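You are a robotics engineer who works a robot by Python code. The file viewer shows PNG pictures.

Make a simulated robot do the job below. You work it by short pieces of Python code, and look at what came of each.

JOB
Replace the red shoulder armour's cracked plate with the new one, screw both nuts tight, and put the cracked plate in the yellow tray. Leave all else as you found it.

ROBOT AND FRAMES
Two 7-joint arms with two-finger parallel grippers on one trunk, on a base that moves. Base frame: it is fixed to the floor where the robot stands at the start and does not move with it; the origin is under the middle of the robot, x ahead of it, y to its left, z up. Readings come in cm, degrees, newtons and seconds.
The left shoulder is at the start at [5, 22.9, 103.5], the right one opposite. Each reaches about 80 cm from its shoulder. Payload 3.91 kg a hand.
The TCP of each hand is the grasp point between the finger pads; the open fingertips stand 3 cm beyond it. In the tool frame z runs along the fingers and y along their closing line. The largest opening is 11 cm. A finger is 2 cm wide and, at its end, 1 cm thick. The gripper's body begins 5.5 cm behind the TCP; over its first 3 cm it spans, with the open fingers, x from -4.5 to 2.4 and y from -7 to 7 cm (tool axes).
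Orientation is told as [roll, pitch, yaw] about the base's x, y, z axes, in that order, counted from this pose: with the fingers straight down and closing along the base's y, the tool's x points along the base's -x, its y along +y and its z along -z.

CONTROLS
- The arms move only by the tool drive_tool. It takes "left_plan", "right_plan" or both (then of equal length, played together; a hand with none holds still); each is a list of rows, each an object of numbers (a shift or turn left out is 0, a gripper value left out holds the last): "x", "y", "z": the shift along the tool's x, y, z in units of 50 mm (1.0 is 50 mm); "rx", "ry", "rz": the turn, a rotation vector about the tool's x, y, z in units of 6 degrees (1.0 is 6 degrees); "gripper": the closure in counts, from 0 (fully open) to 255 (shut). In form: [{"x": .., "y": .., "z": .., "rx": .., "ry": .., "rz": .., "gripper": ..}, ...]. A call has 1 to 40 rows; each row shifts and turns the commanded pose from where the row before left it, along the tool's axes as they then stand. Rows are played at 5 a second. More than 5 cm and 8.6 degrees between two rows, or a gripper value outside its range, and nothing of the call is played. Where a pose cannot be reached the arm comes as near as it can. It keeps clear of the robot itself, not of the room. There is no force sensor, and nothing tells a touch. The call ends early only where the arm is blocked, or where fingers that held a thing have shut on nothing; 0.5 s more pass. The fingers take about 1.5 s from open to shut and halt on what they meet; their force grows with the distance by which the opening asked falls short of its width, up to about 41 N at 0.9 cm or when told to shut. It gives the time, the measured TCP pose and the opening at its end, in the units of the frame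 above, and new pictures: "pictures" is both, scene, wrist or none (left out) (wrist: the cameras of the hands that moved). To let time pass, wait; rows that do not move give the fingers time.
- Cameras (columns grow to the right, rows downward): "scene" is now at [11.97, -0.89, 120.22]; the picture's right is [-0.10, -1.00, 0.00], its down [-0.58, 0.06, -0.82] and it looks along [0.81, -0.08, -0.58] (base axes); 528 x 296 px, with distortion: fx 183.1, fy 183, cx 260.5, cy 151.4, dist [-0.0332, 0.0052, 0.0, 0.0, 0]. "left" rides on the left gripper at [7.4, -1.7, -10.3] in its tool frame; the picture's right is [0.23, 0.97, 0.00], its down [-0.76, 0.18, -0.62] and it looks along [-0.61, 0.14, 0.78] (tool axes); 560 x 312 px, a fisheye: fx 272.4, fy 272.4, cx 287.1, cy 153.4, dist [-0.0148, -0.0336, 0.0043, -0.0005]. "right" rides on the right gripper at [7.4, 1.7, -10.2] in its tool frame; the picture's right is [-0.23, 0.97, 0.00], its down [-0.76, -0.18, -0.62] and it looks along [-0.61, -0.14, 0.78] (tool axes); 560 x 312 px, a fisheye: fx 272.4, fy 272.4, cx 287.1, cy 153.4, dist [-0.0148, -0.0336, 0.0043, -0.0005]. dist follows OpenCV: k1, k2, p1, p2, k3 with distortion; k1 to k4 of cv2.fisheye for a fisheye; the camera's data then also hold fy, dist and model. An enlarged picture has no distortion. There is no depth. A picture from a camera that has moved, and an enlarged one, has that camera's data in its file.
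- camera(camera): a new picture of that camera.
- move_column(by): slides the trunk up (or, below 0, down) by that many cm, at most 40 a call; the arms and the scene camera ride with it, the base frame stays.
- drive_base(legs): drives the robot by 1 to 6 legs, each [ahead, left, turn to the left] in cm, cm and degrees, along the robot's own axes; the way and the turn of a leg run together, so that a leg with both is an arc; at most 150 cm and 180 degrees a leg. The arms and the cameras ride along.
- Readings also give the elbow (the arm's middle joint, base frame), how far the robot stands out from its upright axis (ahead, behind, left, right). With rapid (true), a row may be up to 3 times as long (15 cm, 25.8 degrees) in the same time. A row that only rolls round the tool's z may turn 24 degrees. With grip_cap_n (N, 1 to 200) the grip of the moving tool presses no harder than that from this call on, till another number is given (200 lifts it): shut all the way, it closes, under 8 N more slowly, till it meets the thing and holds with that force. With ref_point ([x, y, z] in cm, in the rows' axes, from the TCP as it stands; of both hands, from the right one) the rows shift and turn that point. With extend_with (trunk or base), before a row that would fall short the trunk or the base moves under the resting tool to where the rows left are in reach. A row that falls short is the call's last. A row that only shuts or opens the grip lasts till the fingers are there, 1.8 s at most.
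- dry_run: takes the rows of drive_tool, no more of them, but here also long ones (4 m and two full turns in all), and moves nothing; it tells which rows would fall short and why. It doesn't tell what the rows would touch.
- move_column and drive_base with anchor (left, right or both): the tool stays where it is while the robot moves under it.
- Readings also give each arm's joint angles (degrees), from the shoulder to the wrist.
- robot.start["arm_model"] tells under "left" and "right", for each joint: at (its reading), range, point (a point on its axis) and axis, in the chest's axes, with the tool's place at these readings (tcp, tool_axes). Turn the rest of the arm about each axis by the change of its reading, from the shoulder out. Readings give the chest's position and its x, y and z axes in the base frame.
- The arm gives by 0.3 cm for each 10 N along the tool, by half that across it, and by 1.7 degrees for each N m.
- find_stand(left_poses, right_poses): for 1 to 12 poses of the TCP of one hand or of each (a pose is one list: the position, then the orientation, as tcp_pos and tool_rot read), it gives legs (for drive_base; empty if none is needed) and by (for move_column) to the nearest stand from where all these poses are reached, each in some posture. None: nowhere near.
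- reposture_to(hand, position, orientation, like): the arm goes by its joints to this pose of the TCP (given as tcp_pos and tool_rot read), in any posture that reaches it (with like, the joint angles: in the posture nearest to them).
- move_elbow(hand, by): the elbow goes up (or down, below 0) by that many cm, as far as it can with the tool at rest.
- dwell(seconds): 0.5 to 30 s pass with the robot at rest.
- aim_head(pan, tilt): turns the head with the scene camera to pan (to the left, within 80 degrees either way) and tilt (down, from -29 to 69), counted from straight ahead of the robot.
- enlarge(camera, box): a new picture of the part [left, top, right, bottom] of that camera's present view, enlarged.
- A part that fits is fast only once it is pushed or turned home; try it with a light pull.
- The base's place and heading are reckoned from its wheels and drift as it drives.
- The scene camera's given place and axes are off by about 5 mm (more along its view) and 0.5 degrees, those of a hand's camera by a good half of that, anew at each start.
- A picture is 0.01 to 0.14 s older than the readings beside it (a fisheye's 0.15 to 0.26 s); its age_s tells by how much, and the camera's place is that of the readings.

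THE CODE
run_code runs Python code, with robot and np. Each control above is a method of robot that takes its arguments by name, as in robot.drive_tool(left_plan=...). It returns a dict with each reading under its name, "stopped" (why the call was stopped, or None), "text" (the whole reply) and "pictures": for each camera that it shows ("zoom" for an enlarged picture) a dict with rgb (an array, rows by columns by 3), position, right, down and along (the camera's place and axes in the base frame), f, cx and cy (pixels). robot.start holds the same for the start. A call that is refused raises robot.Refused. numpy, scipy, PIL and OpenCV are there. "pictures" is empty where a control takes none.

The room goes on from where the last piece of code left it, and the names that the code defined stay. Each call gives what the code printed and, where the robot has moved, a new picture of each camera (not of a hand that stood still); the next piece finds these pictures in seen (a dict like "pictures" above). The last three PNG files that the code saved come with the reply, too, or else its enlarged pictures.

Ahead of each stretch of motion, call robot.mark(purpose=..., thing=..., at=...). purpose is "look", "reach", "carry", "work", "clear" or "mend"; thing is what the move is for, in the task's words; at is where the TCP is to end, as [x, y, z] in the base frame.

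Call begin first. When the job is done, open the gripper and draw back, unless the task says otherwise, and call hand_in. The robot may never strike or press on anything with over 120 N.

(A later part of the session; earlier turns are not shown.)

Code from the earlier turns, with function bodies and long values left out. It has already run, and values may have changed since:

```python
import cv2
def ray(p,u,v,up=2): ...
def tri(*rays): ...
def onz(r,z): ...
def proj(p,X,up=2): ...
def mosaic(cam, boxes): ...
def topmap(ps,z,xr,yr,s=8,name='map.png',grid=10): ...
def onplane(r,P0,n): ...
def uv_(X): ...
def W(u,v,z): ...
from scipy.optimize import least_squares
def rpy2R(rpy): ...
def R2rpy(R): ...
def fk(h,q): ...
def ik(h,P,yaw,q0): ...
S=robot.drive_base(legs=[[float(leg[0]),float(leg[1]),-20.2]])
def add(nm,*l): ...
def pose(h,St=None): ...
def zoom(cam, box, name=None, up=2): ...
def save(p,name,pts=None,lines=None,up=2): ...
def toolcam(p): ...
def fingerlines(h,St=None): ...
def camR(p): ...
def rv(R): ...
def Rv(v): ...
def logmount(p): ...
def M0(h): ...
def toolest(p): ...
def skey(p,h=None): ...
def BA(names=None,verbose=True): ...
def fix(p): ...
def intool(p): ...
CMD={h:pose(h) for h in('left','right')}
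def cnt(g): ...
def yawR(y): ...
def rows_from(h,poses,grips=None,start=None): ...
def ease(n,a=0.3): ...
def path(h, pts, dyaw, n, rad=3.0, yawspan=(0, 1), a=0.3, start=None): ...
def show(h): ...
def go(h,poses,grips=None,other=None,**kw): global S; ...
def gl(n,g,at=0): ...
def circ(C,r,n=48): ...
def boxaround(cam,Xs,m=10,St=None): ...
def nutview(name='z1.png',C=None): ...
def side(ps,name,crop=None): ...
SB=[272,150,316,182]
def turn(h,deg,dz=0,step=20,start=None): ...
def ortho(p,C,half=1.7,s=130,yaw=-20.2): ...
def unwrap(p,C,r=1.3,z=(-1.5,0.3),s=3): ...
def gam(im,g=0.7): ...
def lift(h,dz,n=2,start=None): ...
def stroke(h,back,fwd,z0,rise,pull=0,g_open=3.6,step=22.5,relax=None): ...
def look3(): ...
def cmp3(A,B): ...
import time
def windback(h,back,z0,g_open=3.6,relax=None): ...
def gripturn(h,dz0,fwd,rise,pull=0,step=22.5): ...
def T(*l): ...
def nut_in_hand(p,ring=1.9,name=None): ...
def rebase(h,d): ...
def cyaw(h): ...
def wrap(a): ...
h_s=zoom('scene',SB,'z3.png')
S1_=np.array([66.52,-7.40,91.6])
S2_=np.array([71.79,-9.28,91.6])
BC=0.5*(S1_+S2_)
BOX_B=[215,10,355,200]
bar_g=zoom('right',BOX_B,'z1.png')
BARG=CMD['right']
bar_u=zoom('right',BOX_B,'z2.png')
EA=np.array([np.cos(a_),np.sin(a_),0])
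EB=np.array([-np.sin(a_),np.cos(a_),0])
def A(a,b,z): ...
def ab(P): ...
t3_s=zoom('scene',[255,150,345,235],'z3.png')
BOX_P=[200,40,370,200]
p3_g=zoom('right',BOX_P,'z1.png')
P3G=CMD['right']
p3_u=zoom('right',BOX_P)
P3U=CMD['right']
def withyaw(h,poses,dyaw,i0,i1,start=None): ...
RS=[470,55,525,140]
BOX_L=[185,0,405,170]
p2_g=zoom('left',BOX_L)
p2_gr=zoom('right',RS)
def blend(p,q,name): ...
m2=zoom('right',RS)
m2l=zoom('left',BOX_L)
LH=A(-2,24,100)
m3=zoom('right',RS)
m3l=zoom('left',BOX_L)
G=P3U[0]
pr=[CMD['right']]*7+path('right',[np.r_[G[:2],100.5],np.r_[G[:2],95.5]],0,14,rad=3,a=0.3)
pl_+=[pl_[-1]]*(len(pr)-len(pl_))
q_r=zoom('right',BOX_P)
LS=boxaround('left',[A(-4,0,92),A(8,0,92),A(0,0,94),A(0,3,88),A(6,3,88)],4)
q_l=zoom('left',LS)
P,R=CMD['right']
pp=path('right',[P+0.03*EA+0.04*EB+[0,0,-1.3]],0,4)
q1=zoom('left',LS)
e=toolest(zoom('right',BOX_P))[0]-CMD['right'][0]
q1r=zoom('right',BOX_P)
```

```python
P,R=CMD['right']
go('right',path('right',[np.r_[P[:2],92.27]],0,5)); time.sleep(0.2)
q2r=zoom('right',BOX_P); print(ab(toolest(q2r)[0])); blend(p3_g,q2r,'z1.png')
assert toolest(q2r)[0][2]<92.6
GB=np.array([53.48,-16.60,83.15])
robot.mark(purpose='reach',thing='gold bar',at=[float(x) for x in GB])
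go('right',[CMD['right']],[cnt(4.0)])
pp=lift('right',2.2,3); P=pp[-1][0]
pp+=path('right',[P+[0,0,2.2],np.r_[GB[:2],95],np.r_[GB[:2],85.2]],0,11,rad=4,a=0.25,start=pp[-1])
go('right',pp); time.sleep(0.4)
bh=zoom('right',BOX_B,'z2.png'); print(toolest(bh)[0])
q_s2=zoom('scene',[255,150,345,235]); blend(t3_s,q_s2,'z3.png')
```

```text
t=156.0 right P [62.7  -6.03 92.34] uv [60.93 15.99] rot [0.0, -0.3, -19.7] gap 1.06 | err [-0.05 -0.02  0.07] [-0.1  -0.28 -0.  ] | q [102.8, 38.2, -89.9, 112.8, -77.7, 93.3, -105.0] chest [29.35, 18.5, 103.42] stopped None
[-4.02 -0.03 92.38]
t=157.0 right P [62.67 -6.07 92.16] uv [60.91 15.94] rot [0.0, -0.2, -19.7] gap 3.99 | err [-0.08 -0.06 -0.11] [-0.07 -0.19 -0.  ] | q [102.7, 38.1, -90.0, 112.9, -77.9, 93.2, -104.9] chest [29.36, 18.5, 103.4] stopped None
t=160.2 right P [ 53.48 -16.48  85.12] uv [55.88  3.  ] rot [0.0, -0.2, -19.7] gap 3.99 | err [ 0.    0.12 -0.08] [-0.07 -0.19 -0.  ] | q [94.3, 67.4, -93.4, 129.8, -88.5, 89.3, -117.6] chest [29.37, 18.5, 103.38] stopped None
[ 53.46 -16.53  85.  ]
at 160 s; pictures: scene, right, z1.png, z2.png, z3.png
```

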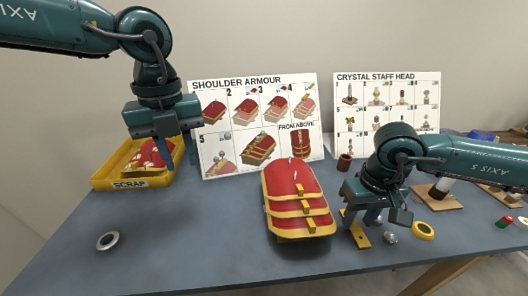

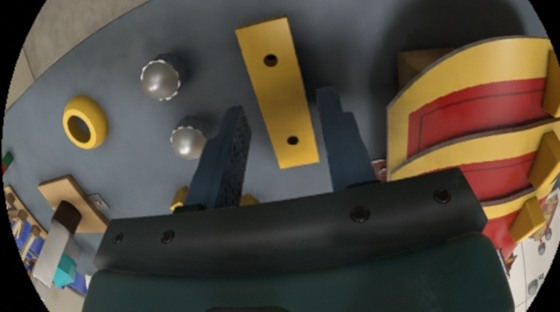

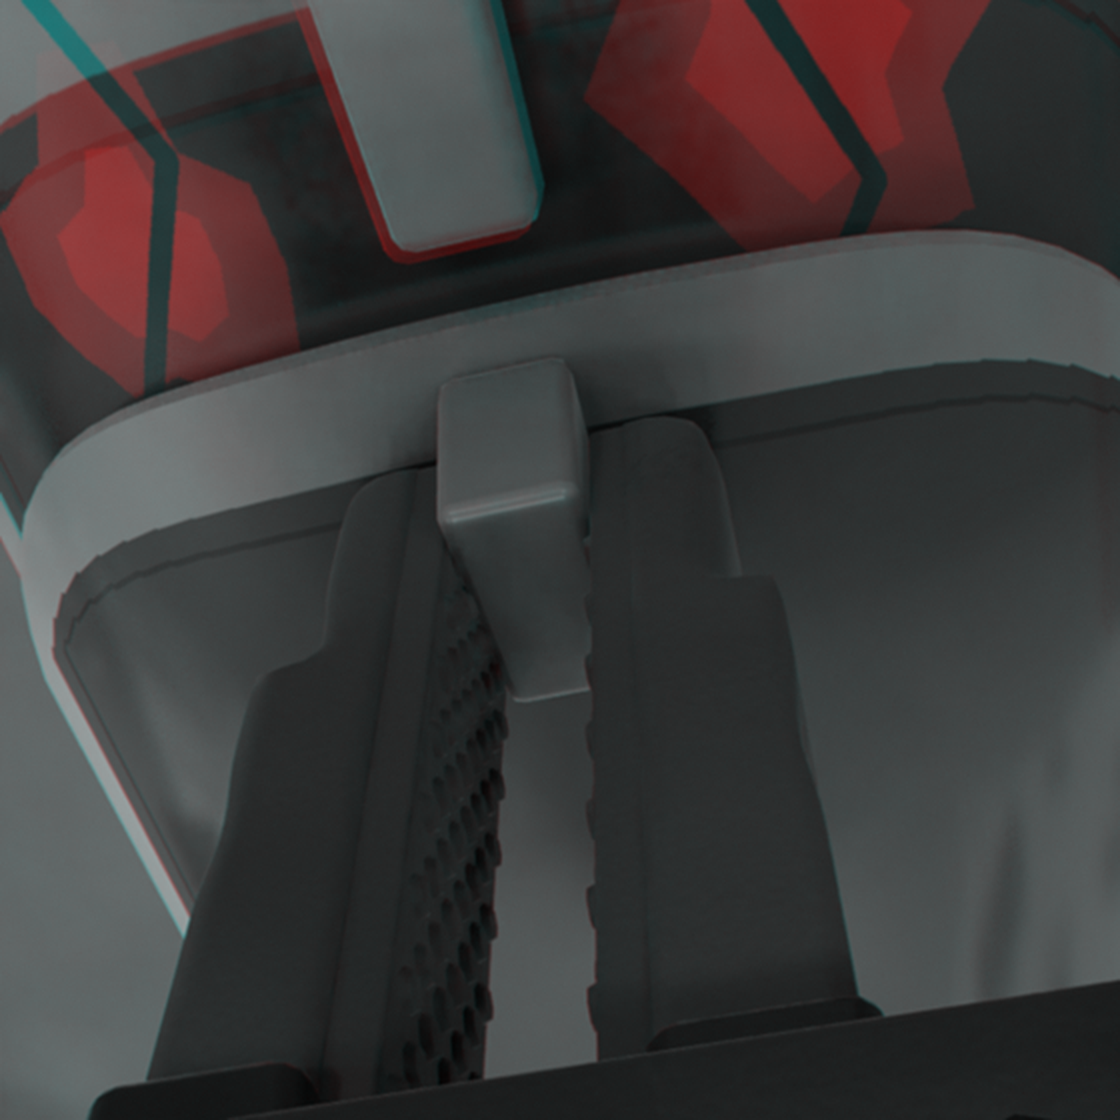

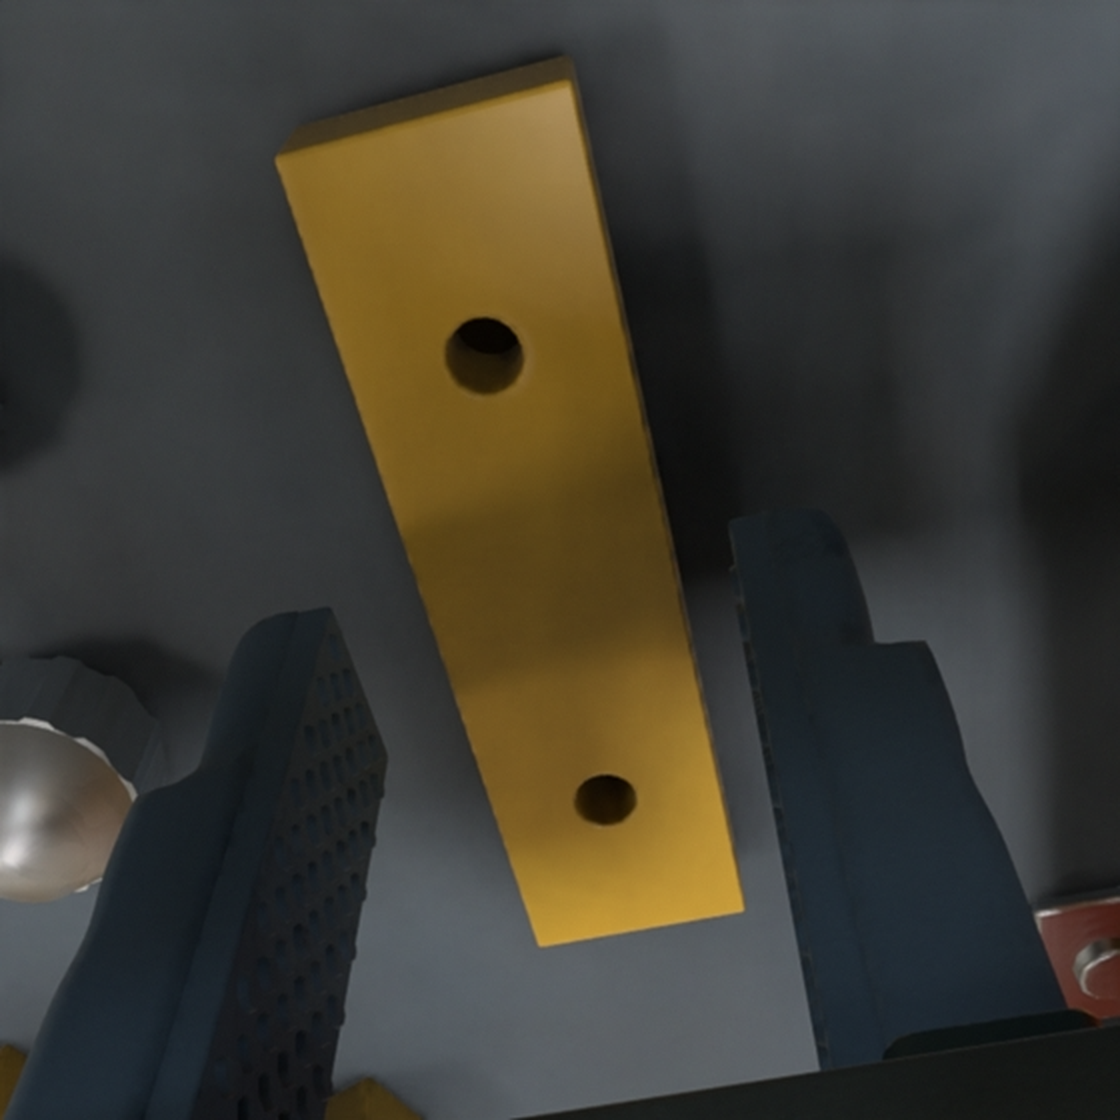

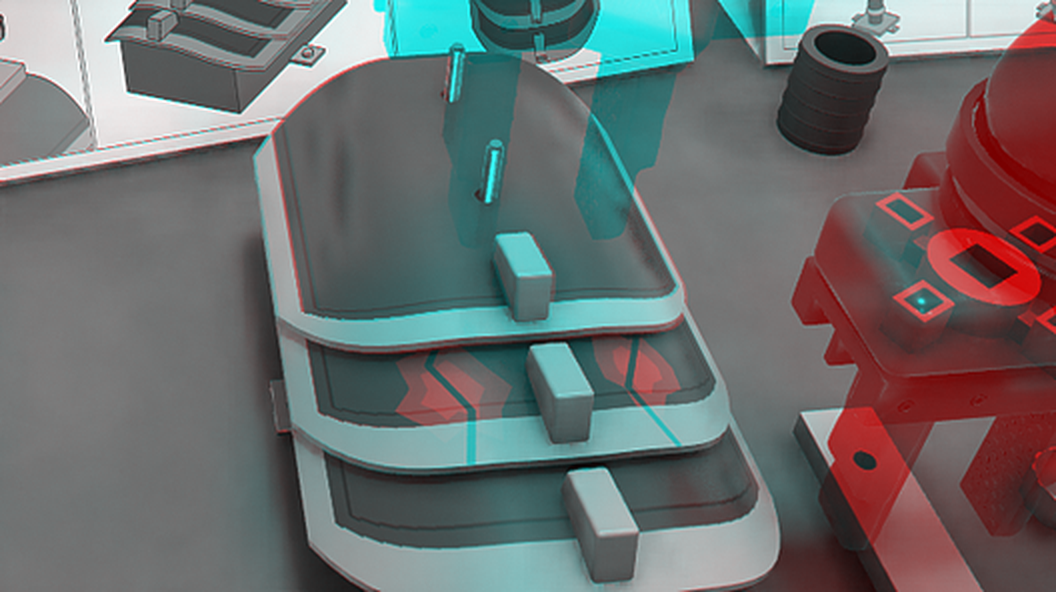

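```python
BM=dict(FR=(5,-1.4),FL=(5,1.4),BL=(-5,1.4),BR=(-5,-1.4),H1=(2.8,0),H2=(-2.8,0))
def barpose(p,px):
    q=intool(p); Mo=np.array([list(BM[k])+[0] for k in px]); uv=np.array(list(px.values()),float)
    s=least_squares(lambda x:(proj(q,Mo@Rv([0,0,x[3]]).T+x[:3])-uv).ravel(),[0,0,2,0]); return s.x,np.abs(s.fun).max()
b_ref=barpose(bar_u,dict(FR=(232,223),FL=(568,137),BR=(535,1064),H1=(472,443),H2=(608,914)))
b_now=barpose(bh,dict(FR=(275,160),FL=(571,79),BL=(745,910),BR=(538,947),H1=(484.5,355),H2=(605.5,800)))
print(b_ref,b_now); d=b_now[0]-b_ref[0]; print(d)
assert abs(d[2]-1.9)<0.25 and np.abs(d[:2]).max()<0.3
P,R=CMD['right']
pp=path('right',[P+R@np.array([d[0],d[1],d[2]-0.06])],0,4)
go('right',pp+[pp[-1]],gl(5,255,4)); time.sleep(0.2)
bg2=zoom('right',BOX_B); print(toolest(bg2)[0])
robot.mark(purpose='carry',thing='gold bar back onto the studs',at=[float(x) for x in BARG[0]])
P=CMD['right'][0]
pp=path('right',[np.r_[P[:2],95.5],np.r_[BC[:2],97.2],np.r_[BC[:2]+[0.03,0.0],95.2]],0,15,rad=4.5,a=0.25)
go('right',pp); time.sleep(0.5)
bu2=zoom('right',BOX_B); print(ab(toolest(bu2)[0]),ab(toolest(bar_u)[0]),ab(toolest(bar_g)[0])); blend(bar_u,bu2,'z1.png')
bus2=zoom('scene',SB); save(fix(bus2),'z2.png',lines=[[S1_-[0,0,2.3],S1_+[0,0,1.4]],[S2_,S2_+[0,0,1.4]]])
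bul2=zoom('left',LS); save(fix(bul2),'z3.png',lines=[[S1_-[0,0,2.3],S1_+[0,0,1.4]],[S2_-[0,0,2.3],S2_+[0,0,1.4]]])
```

```text
(array([-0.13, -0.03,  2.05, -0.15]), np.float64(1.787130580062012)) (array([-0.12, -0.02,  4.19, -0.17]), np.float64(2.011648649335939))
[ 0.01  0.01  2.14 -0.01]
t=162.0 right P [ 53.37 -16.66  83.06] uv [55.84  2.79] rot [0.0, -0.2, -19.7] gap 2.66 | err [-0.1  -0.07 -0.06] [-0.07 -0.19 -0.  ] | q [91.6, 67.5, -94.8, 129.8, -91.8, 86.9, -117.6] chest [29.37, 18.5, 103.37] stopped None
[ 53.42 -16.57  83.08]
t=165.3 right P [69.1  -8.45 95.08] uv [67.77 15.93] rot [0.0, -0.2, -19.7] gap 2.66 | err [-0.09 -0.11 -0.12] [-0.07 -0.19 -0.  ] | q [103.0, 32.5, -88.0, 95.2, -78.3, 97.7, -116.3] chest [29.37, 18.5, 103.44] stopped None
[ 2.68 -0.09 95.14] [ 2.77 -0.14 95.19] [ 2.77 -0.04 92.36]
at 165 s; pictures: scene, right, z1.png, z2.png, z3.png
```

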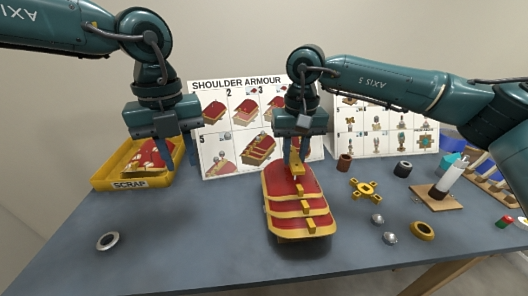

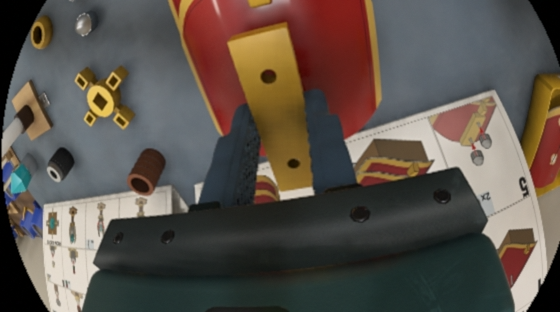

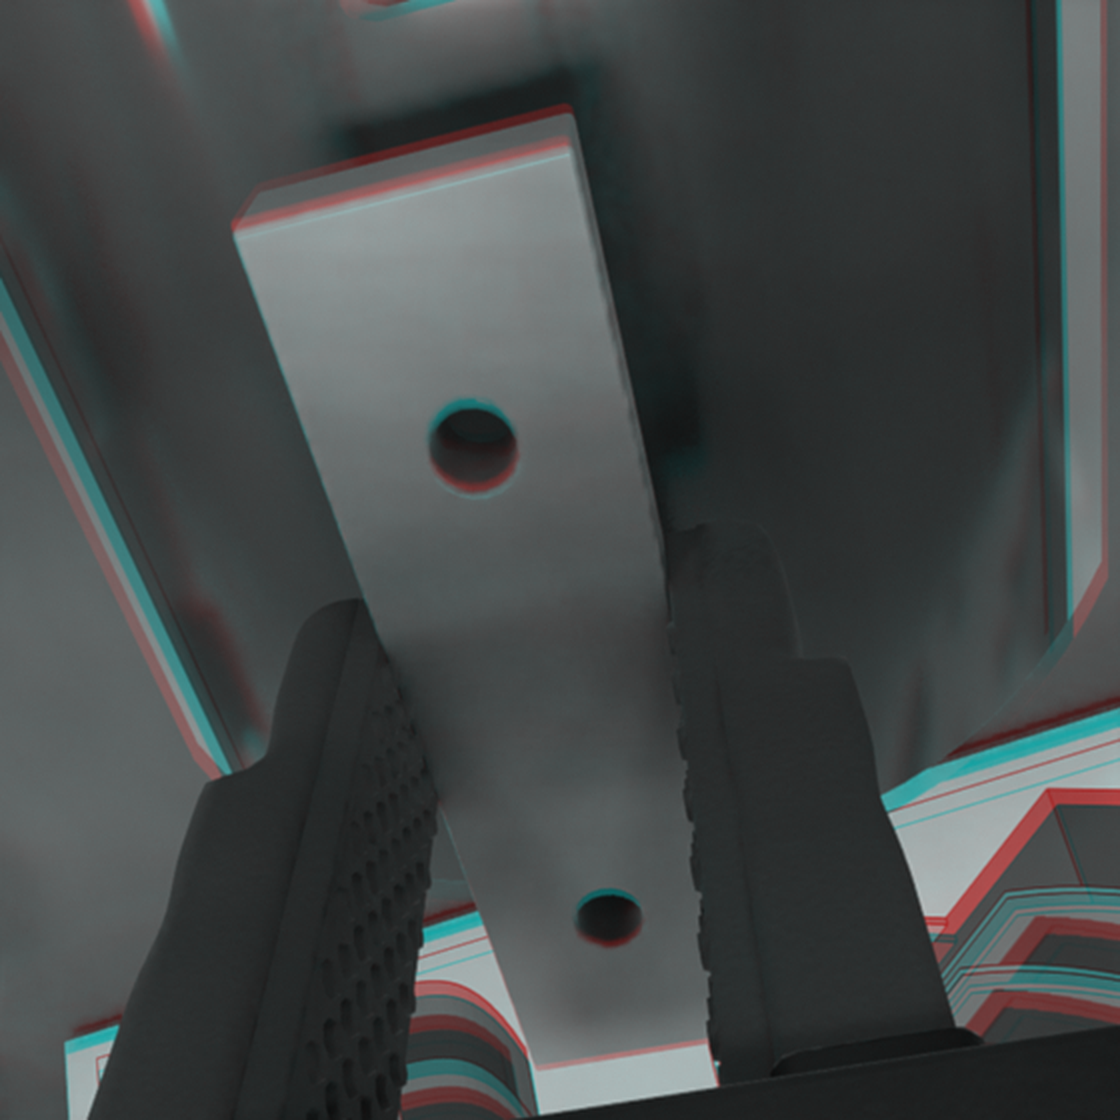

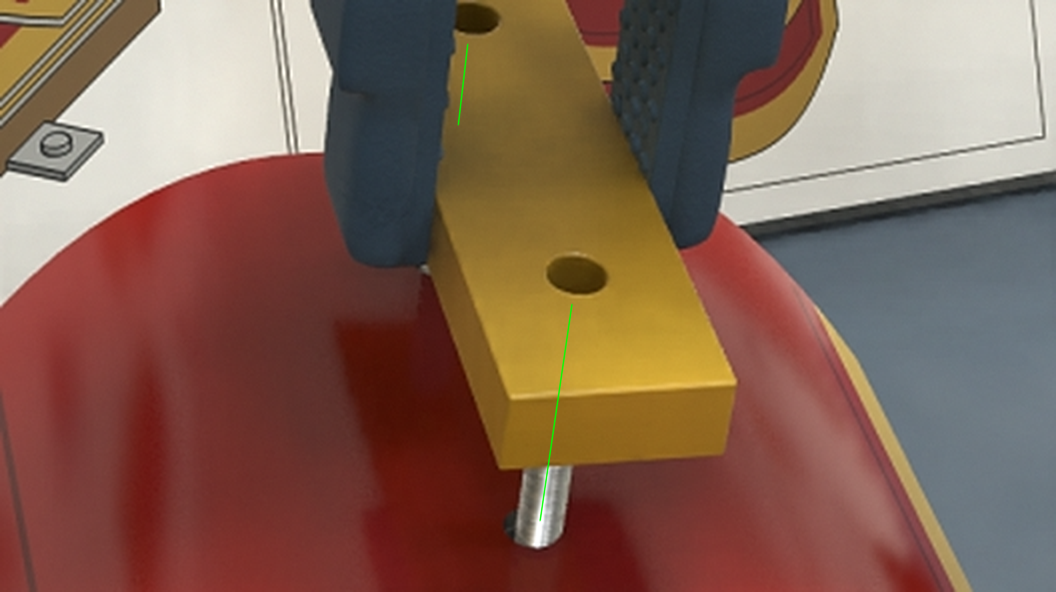

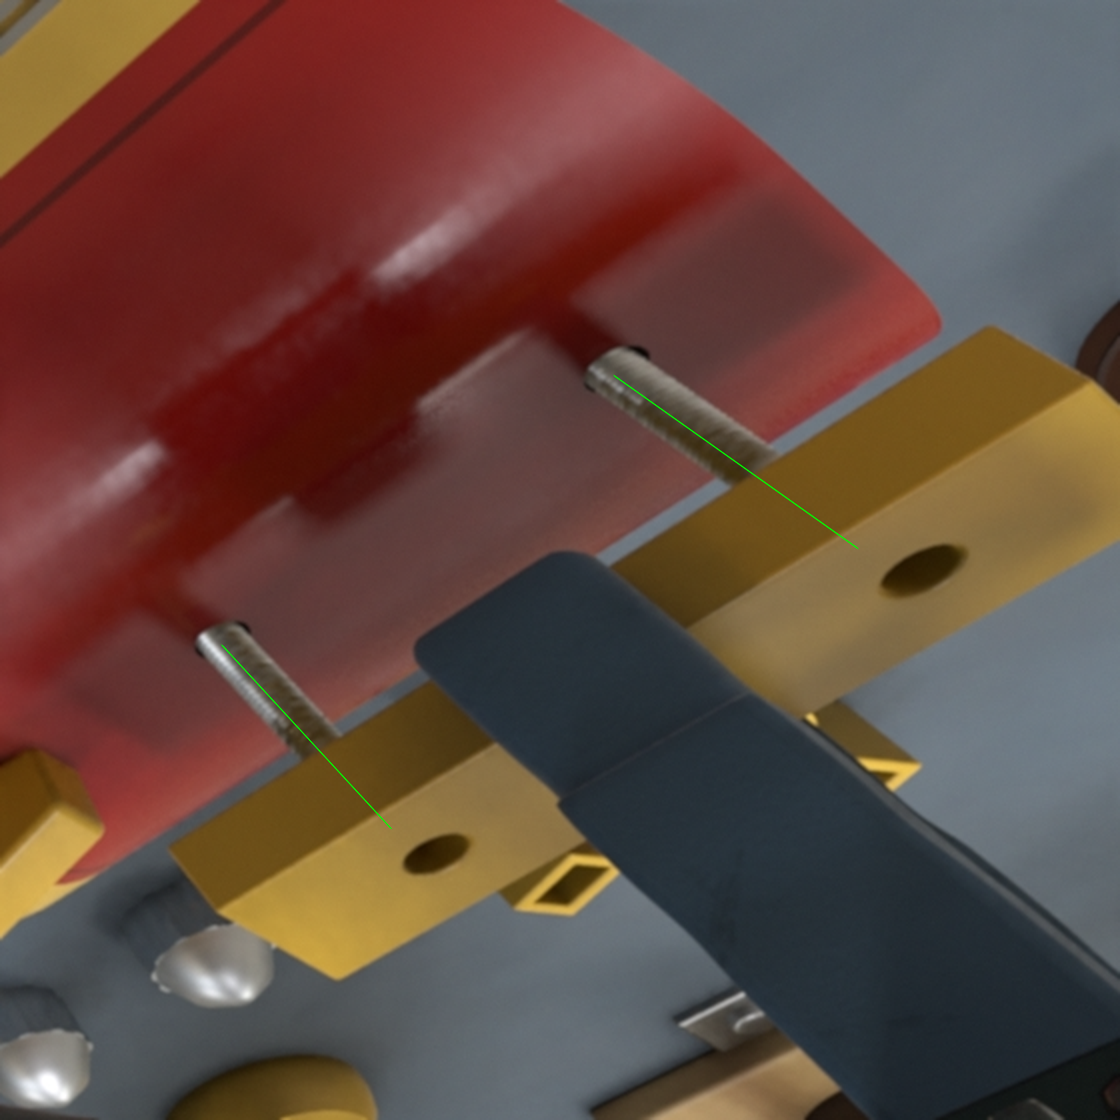

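```python
def anchor(p,pts,pxs,up=2):
    # shift the camera (across the view) so that known points land on their pixels
    q=fix(p); d=[]
    for P_,px in zip(pts,pxs):
        o,dr=ray(q,*px,up=up); v=np.array(P_)-o; d.append(v-(v@dr)*dr)
    q['position']=q['position']+np.mean(d,0); print('anchor',np.array(d)); return q
LA=anchor(q1,[S1_,S2_],[(167,379),(386,241)],up=1)
g=lambda p:cv2.cvtColor(np.ascontiguousarray(p['rgb']),cv2.COLOR_RGB2GRAY).astype(np.float32)
sh=np.array(cv2.phaseCorrelate(g(h_s)[:110,:125],g(bus2)[:110,:125],cv2.createHanningWindow((125,110),cv2.CV_32F))[0])*2; print(sh)
print(cv2.phaseCorrelate(g(q1)[470:,380:],g(q1)[470:,380:])[0])
SA=anchor(bus2,[S1_,S2_],[np.array((559,386))+sh,np.array((457,122))+sh])
for a_,b_ in [((577,274),(437,853)),((475,18),(923,570))]:
    Xh,e=tri(ray(SA,*a_),ray(LA,*b_)); print(ab(Xh),e)
print(barpose(bu2,dict(FR=(235,234),FL=(571,149),BR=(537,1069),H1=(474.5,452),H2=(609.5,920))))
```

```text
anchor [[-0.05  0.1  -0.1 ]
 [-0.05  0.09 -0.11]]
[0.28 0.87]
(0.0, 0.0)
anchor [[-0.01  0.01 -0.01]
 [-0.02 -0.   -0.02]]
[ 0.11 -0.07 93.38] [0.02, 0.02]
[ 5.73 -0.13 93.35] [0.04, 0.04]
(array([-0.21, -0.03,  2.04, -0.16]), np.float64(1.5988026079882047))
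at 165 s; pictures: none, as the robot has not moved
```

```python
P,R=CMD['right']; Q=P-0.11*EA+0.09*EB; R2=Rv([0,0,0.25])@R
pp=[(Q+[0,0,-0.15],R2),(Q+[0,0,-0.45],R2),(Q+[0,0,-0.8],R2),(Q+[0,0,-1.15],R2),(Q+[0,0,-1.45],R2)]
go('right',pp); time.sleep(0.3)
bu3=zoom('right',BOX_B); bul3=zoom('left',LS); print(ab(toolest(bu3)[0])); side([bu3,bul3],'z1.png')
```

```text
t=166.7 right P [69.06 -8.24 93.68] uv [67.66 16.11] rot [-0.1, -0.2, -19.7] gap 2.66 | err [-0.05 -0.02 -0.07] [-0.16 -0.15 -0.25] | q [101.5, 32.7, -88.7, 96.2, -79.6, 96.3, -115.7] chest [29.37, 18.5, 103.44] stopped None
[ 2.68  0.04 93.68]
at 167 s; pictures: scene, right, z1.png
```

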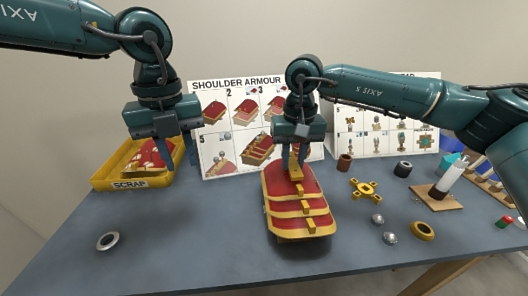

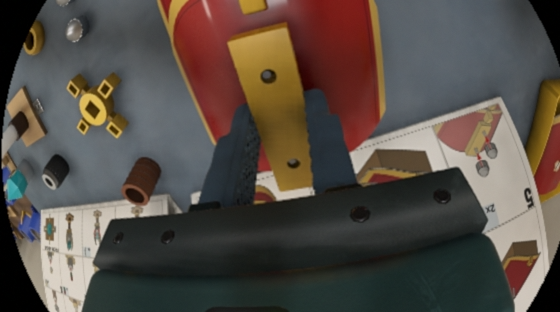

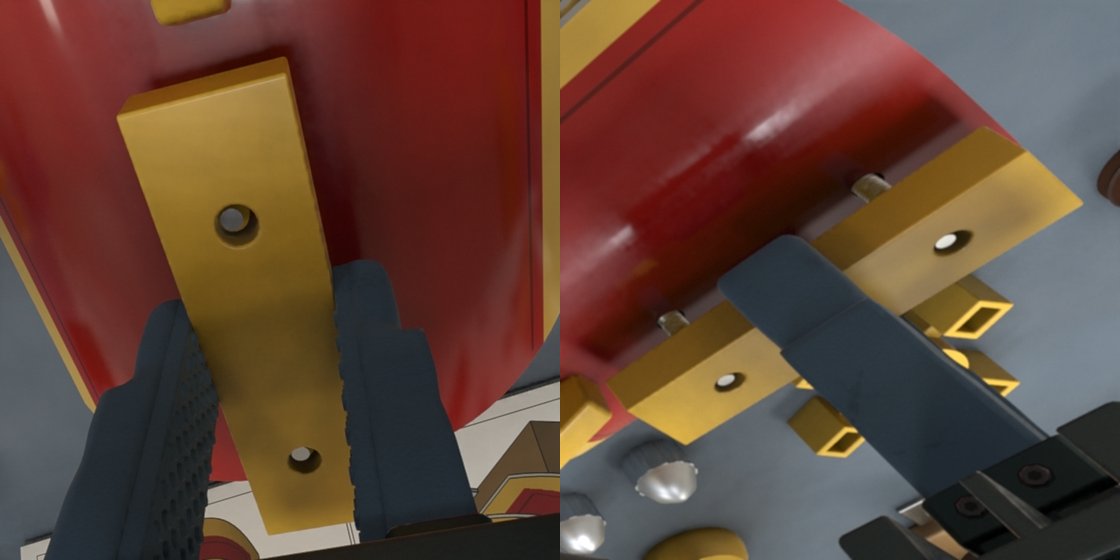

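```python
P,R=CMD['right']
go('right',path('right',[P-0.05*EA-0.07*EB+[0,0,-1.5]],0,5)); time.sleep(0.3)
bu4=zoom('right',BOX_B); print(ab(toolest(bu4)[0]))
assert toolest(bu4)[0][2]<92.6
G2=np.array([48.0,-21.73,83.3])
robot.mark(purpose='reach',thing='rear nut',at=[float(x) for x in G2])
go('right',[CMD['right']],[cnt(4.0)]); time.sleep(0.3); bu5=zoom('right',BOX_B); side([bar_g,bu4,bu5],'z1.png')
pp=lift('right',2.6,3); P=pp[-1][0]
pp+=path('right',[P+[0,0,2.4],np.r_[G2[:2],93],np.r_[G2[:2],86.8]],0,13,rad=4,a=0.25,start=pp[-1])
go('right',pp); time.sleep(0.5)
NB=[235,50,325,140]
nh=zoom('right',NB); print(toolest(nh)[0]); save(intool(nh),'z2.png',lines=[circ([0,0,5.38],1.32),circ([0,0,6.8],1.32)])
q_s3=zoom('scene',SB); blend(h_s,q_s3,'z3.png')
```

```text
t=167.9 right P [68.94 -8.31 92.26] uv [67.57 16.01] rot [0.0, -0.2, -19.7] gap 2.66 | err [-0.1  -0.04  0.01] [-0.07 -0.19 -0.25] | q [101.2, 33.1, -90.5, 97.0, -80.1, 94.3, -115.7] chest [29.36, 18.5, 103.38] stopped None
[ 2.59 -0.01 92.33]
t=168.5 right P [69.03 -8.37 92.21] uv [67.67 15.98] rot [-0.1, -0.2, -19.7] gap 4.06 | err [-0.01 -0.1  -0.04] [-0.16 -0.15 -0.25] | q [101.1, 33.1, -90.6, 97.0, -80.2, 94.2, -115.7] chest [29.36, 18.5, 103.37] stopped None
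t=172.0 right P [ 47.84 -21.85  86.85] uv [52.44 -3.99] rot [-0.1, -0.2, -19.7] gap 4.06 | err [-0.16 -0.12  0.05] [-0.16 -0.15 -0.25] | q [95.3, 84.0, -90.3, 133.8, -86.2, 93.1, -130.1] chest [29.36, 18.5, 103.37] stopped None
[ 47.94 -21.83  86.84]
at 172 s; pictures: scene, right, z1.png, z2.png, z3.png
```

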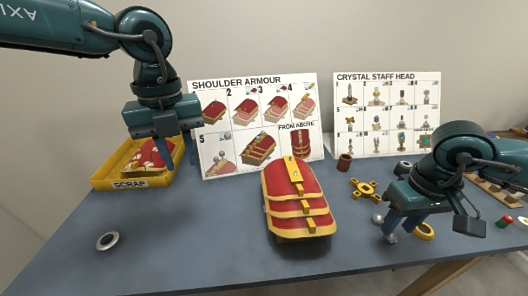

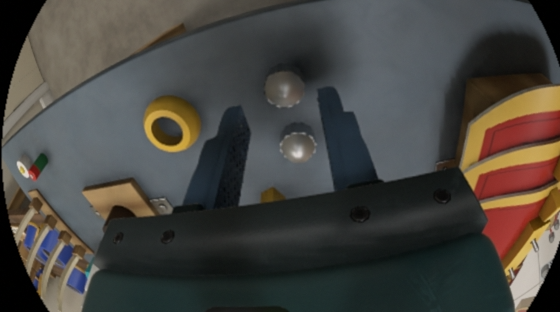

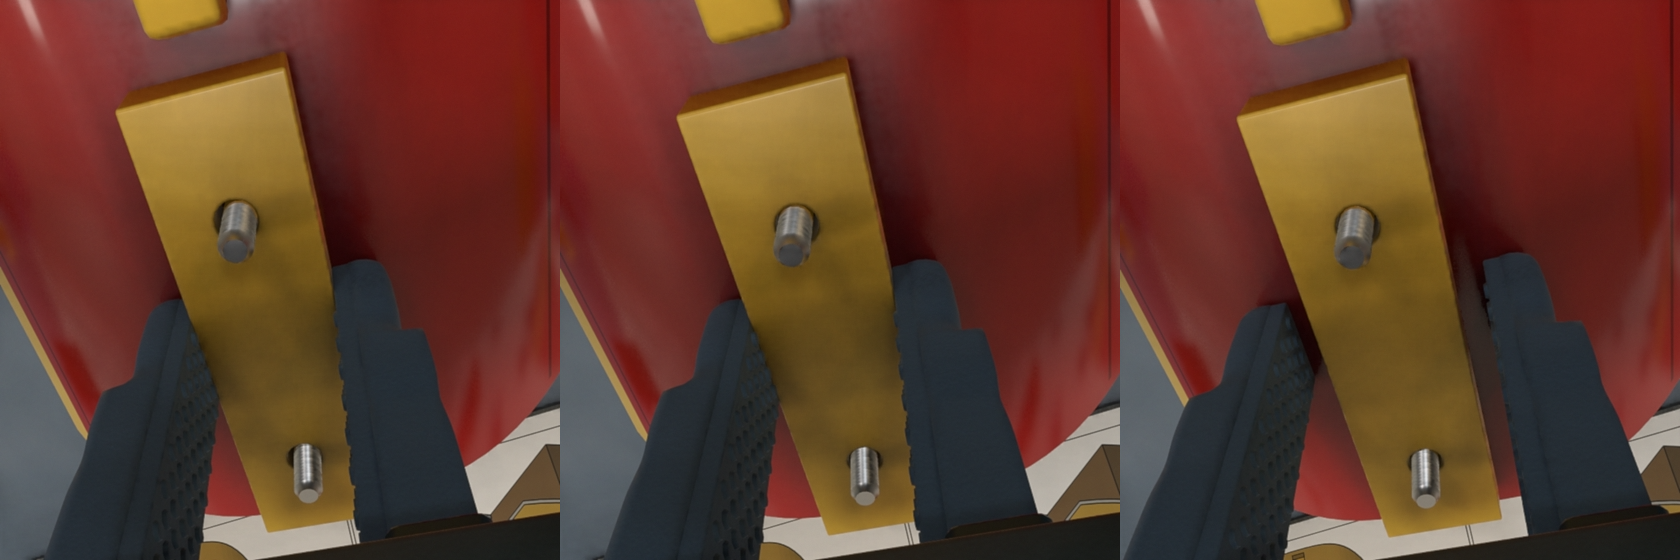

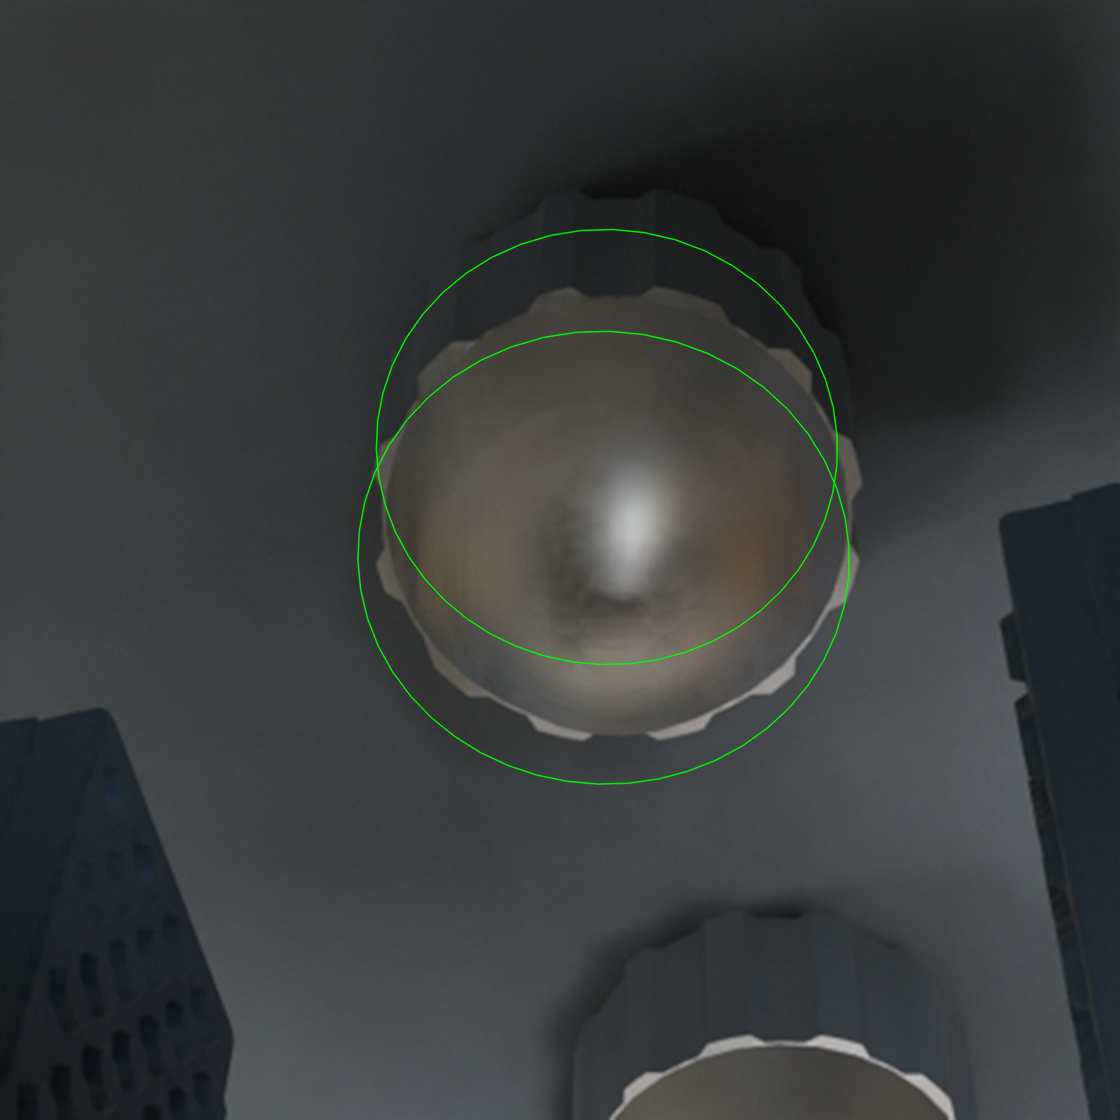

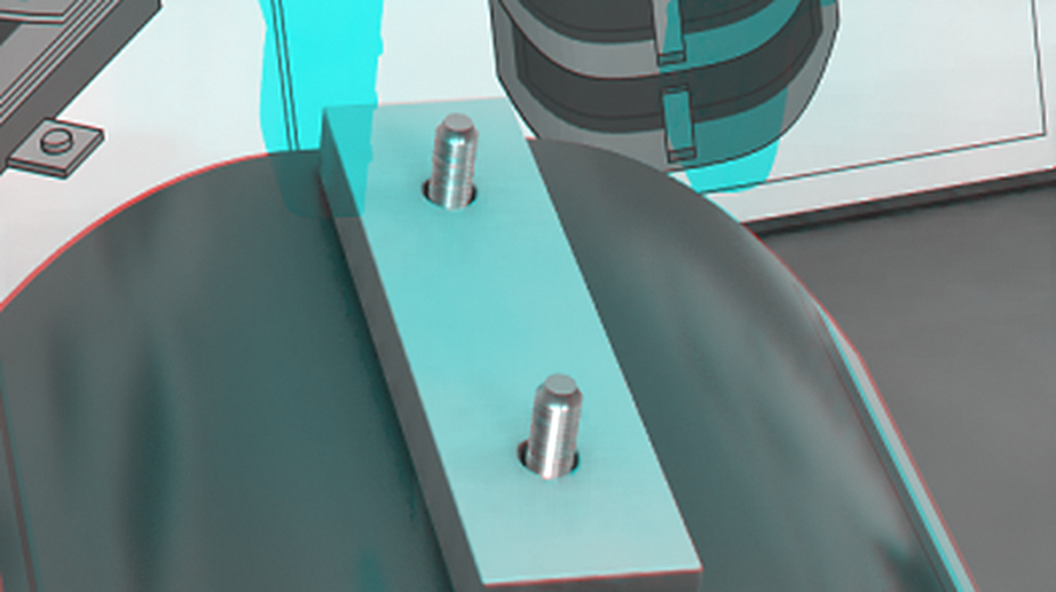

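```python
def rest(t=0.5):
    global S
    S=robot.dwell(seconds=t)
rest(); show('right')
nh2=zoom('right',NB); print(toolest(nh2)[0],nh2['age_s']); save(intool(nh2),'z2.png',lines=[circ([0,0,5.38],1.32),circ([0,0,6.8],1.32)])
```

```text
t=172.5 right P [ 47.84 -21.84  86.86] uv [52.44 -3.98] rot [0.0, -0.3, -19.7] gap 4.06 | err [-0.16 -0.11  0.06] [-0.1  -0.28 -0.25] | q [95.3, 84.0, -90.3, 133.8, -86.2, 93.1, -130.1] chest [29.37, 18.5, 103.37] stopped None
[ 47.95 -21.83  86.85] 0.17
at 173 s; pictures: scene, z2.png
```

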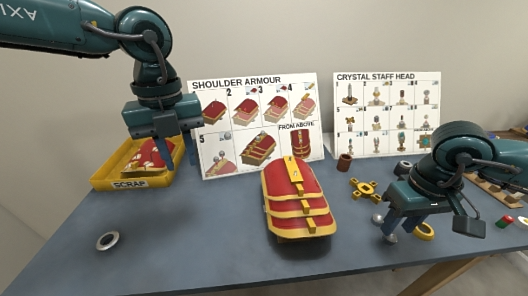

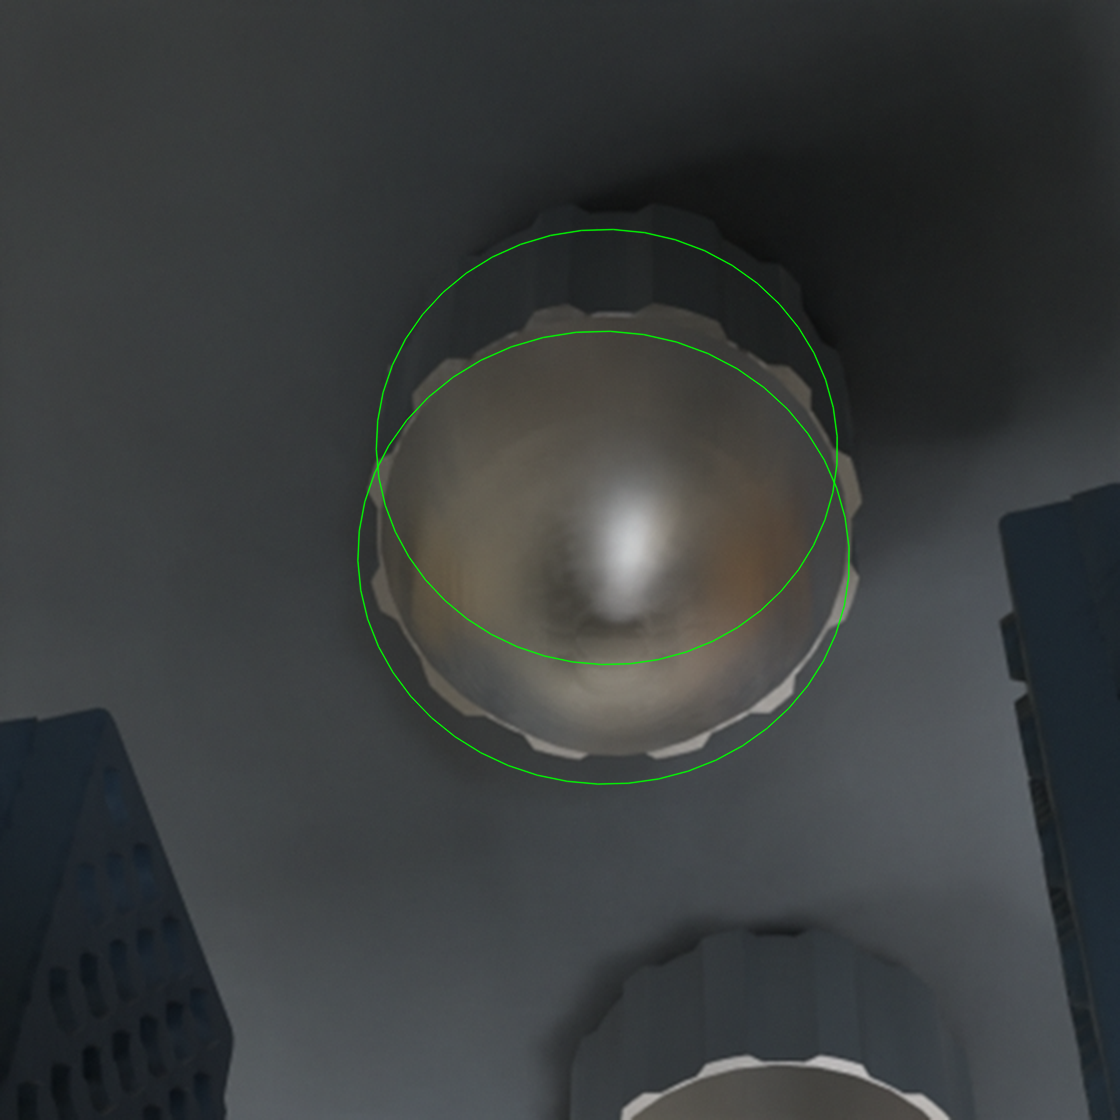

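```python
def ringfit(p,cu,cv,z,r=1.325):
    q=intool(p)
    def f(x):
        e=proj(q,circ([x[0],x[1],z],r,90)); return (e.max(0)+e.min(0))/2-[cu,cv]
    x=least_squares(f,[0,0]).x; e=proj(q,circ([x[0],x[1],z],r,90)); print('ring',x,z,'size',e.max(0)-e.min(0)); return np.r_[x,z]
c=ringfit(nh2,615,531.5,5.44)
P,R=CMD['right']
pp=path('right',[P+R@(c-[0,0,1.88])],0,5)
go('right',pp+[pp[-1]]*2,gl(7,255,6))
ng2=nutview(None); nut_in_hand(ng2,1.88,'z1.png'); print(toolest(ng2)[0])
robot.mark(purpose='carry',thing='rear nut onto its stud',at=[float(S2_[0]),float(S2_[1]),94.0])
P=CMD['right'][0]
pp=lift('right',1.0,2)
pp+=path('right',[np.r_[P[:2],94],np.r_[S2_[:2],98.5],np.r_[S2_[:2]+[0.05,0.08],95.45]],wrap(13-cyaw('right')),16,rad=5,yawspan=(0.15,0.9),a=0.22,start=pp[-1])
go('right',pp+[pp[-1]])
o_r=zoom('right',[225,0,355,150]); o_s=zoom('scene',[268,140,312,172]); o_l=zoom('left',LS); print(ab(toolest(o_r)[0]))
save(fix(o_r),'z2.png',pts=[S1_]); side([o_s,o_l],'z3.png')
```

```text
ring [0.1  0.09] 5.44 size [494.16 457.98]
t=174.5 right P [ 47.9  -21.69  83.21] uv [52.44 -3.82] rot [0.0, -0.2, -19.7] gap 2.32 | err [-0.03 -0.08 -0.03] [-0.07 -0.19 -0.25] | q [90.4, 84.2, -93.3, 134.3, -92.1, 87.7, -129.8] chest [29.37, 18.5, 103.37] stopped None
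[ 47.85 -21.64  83.21]
t=178.5 right P [71.77 -9.28 95.5 ] uv [70.56 16.07] rot [-0.2, 0.2, 12.6] gap 2.32 | err [-0.07 -0.08  0.05] [-0.24  0.15 -0.4 ] | q [102.0, 29.2, -87.3, 87.4, -80.0, 99.1, -153.1] chest [29.37, 18.5, 103.37] stopped None
[ 5.53  0.01 95.38]
at 179 s; pictures: scene, right, z1.png, z2.png, z3.png
```

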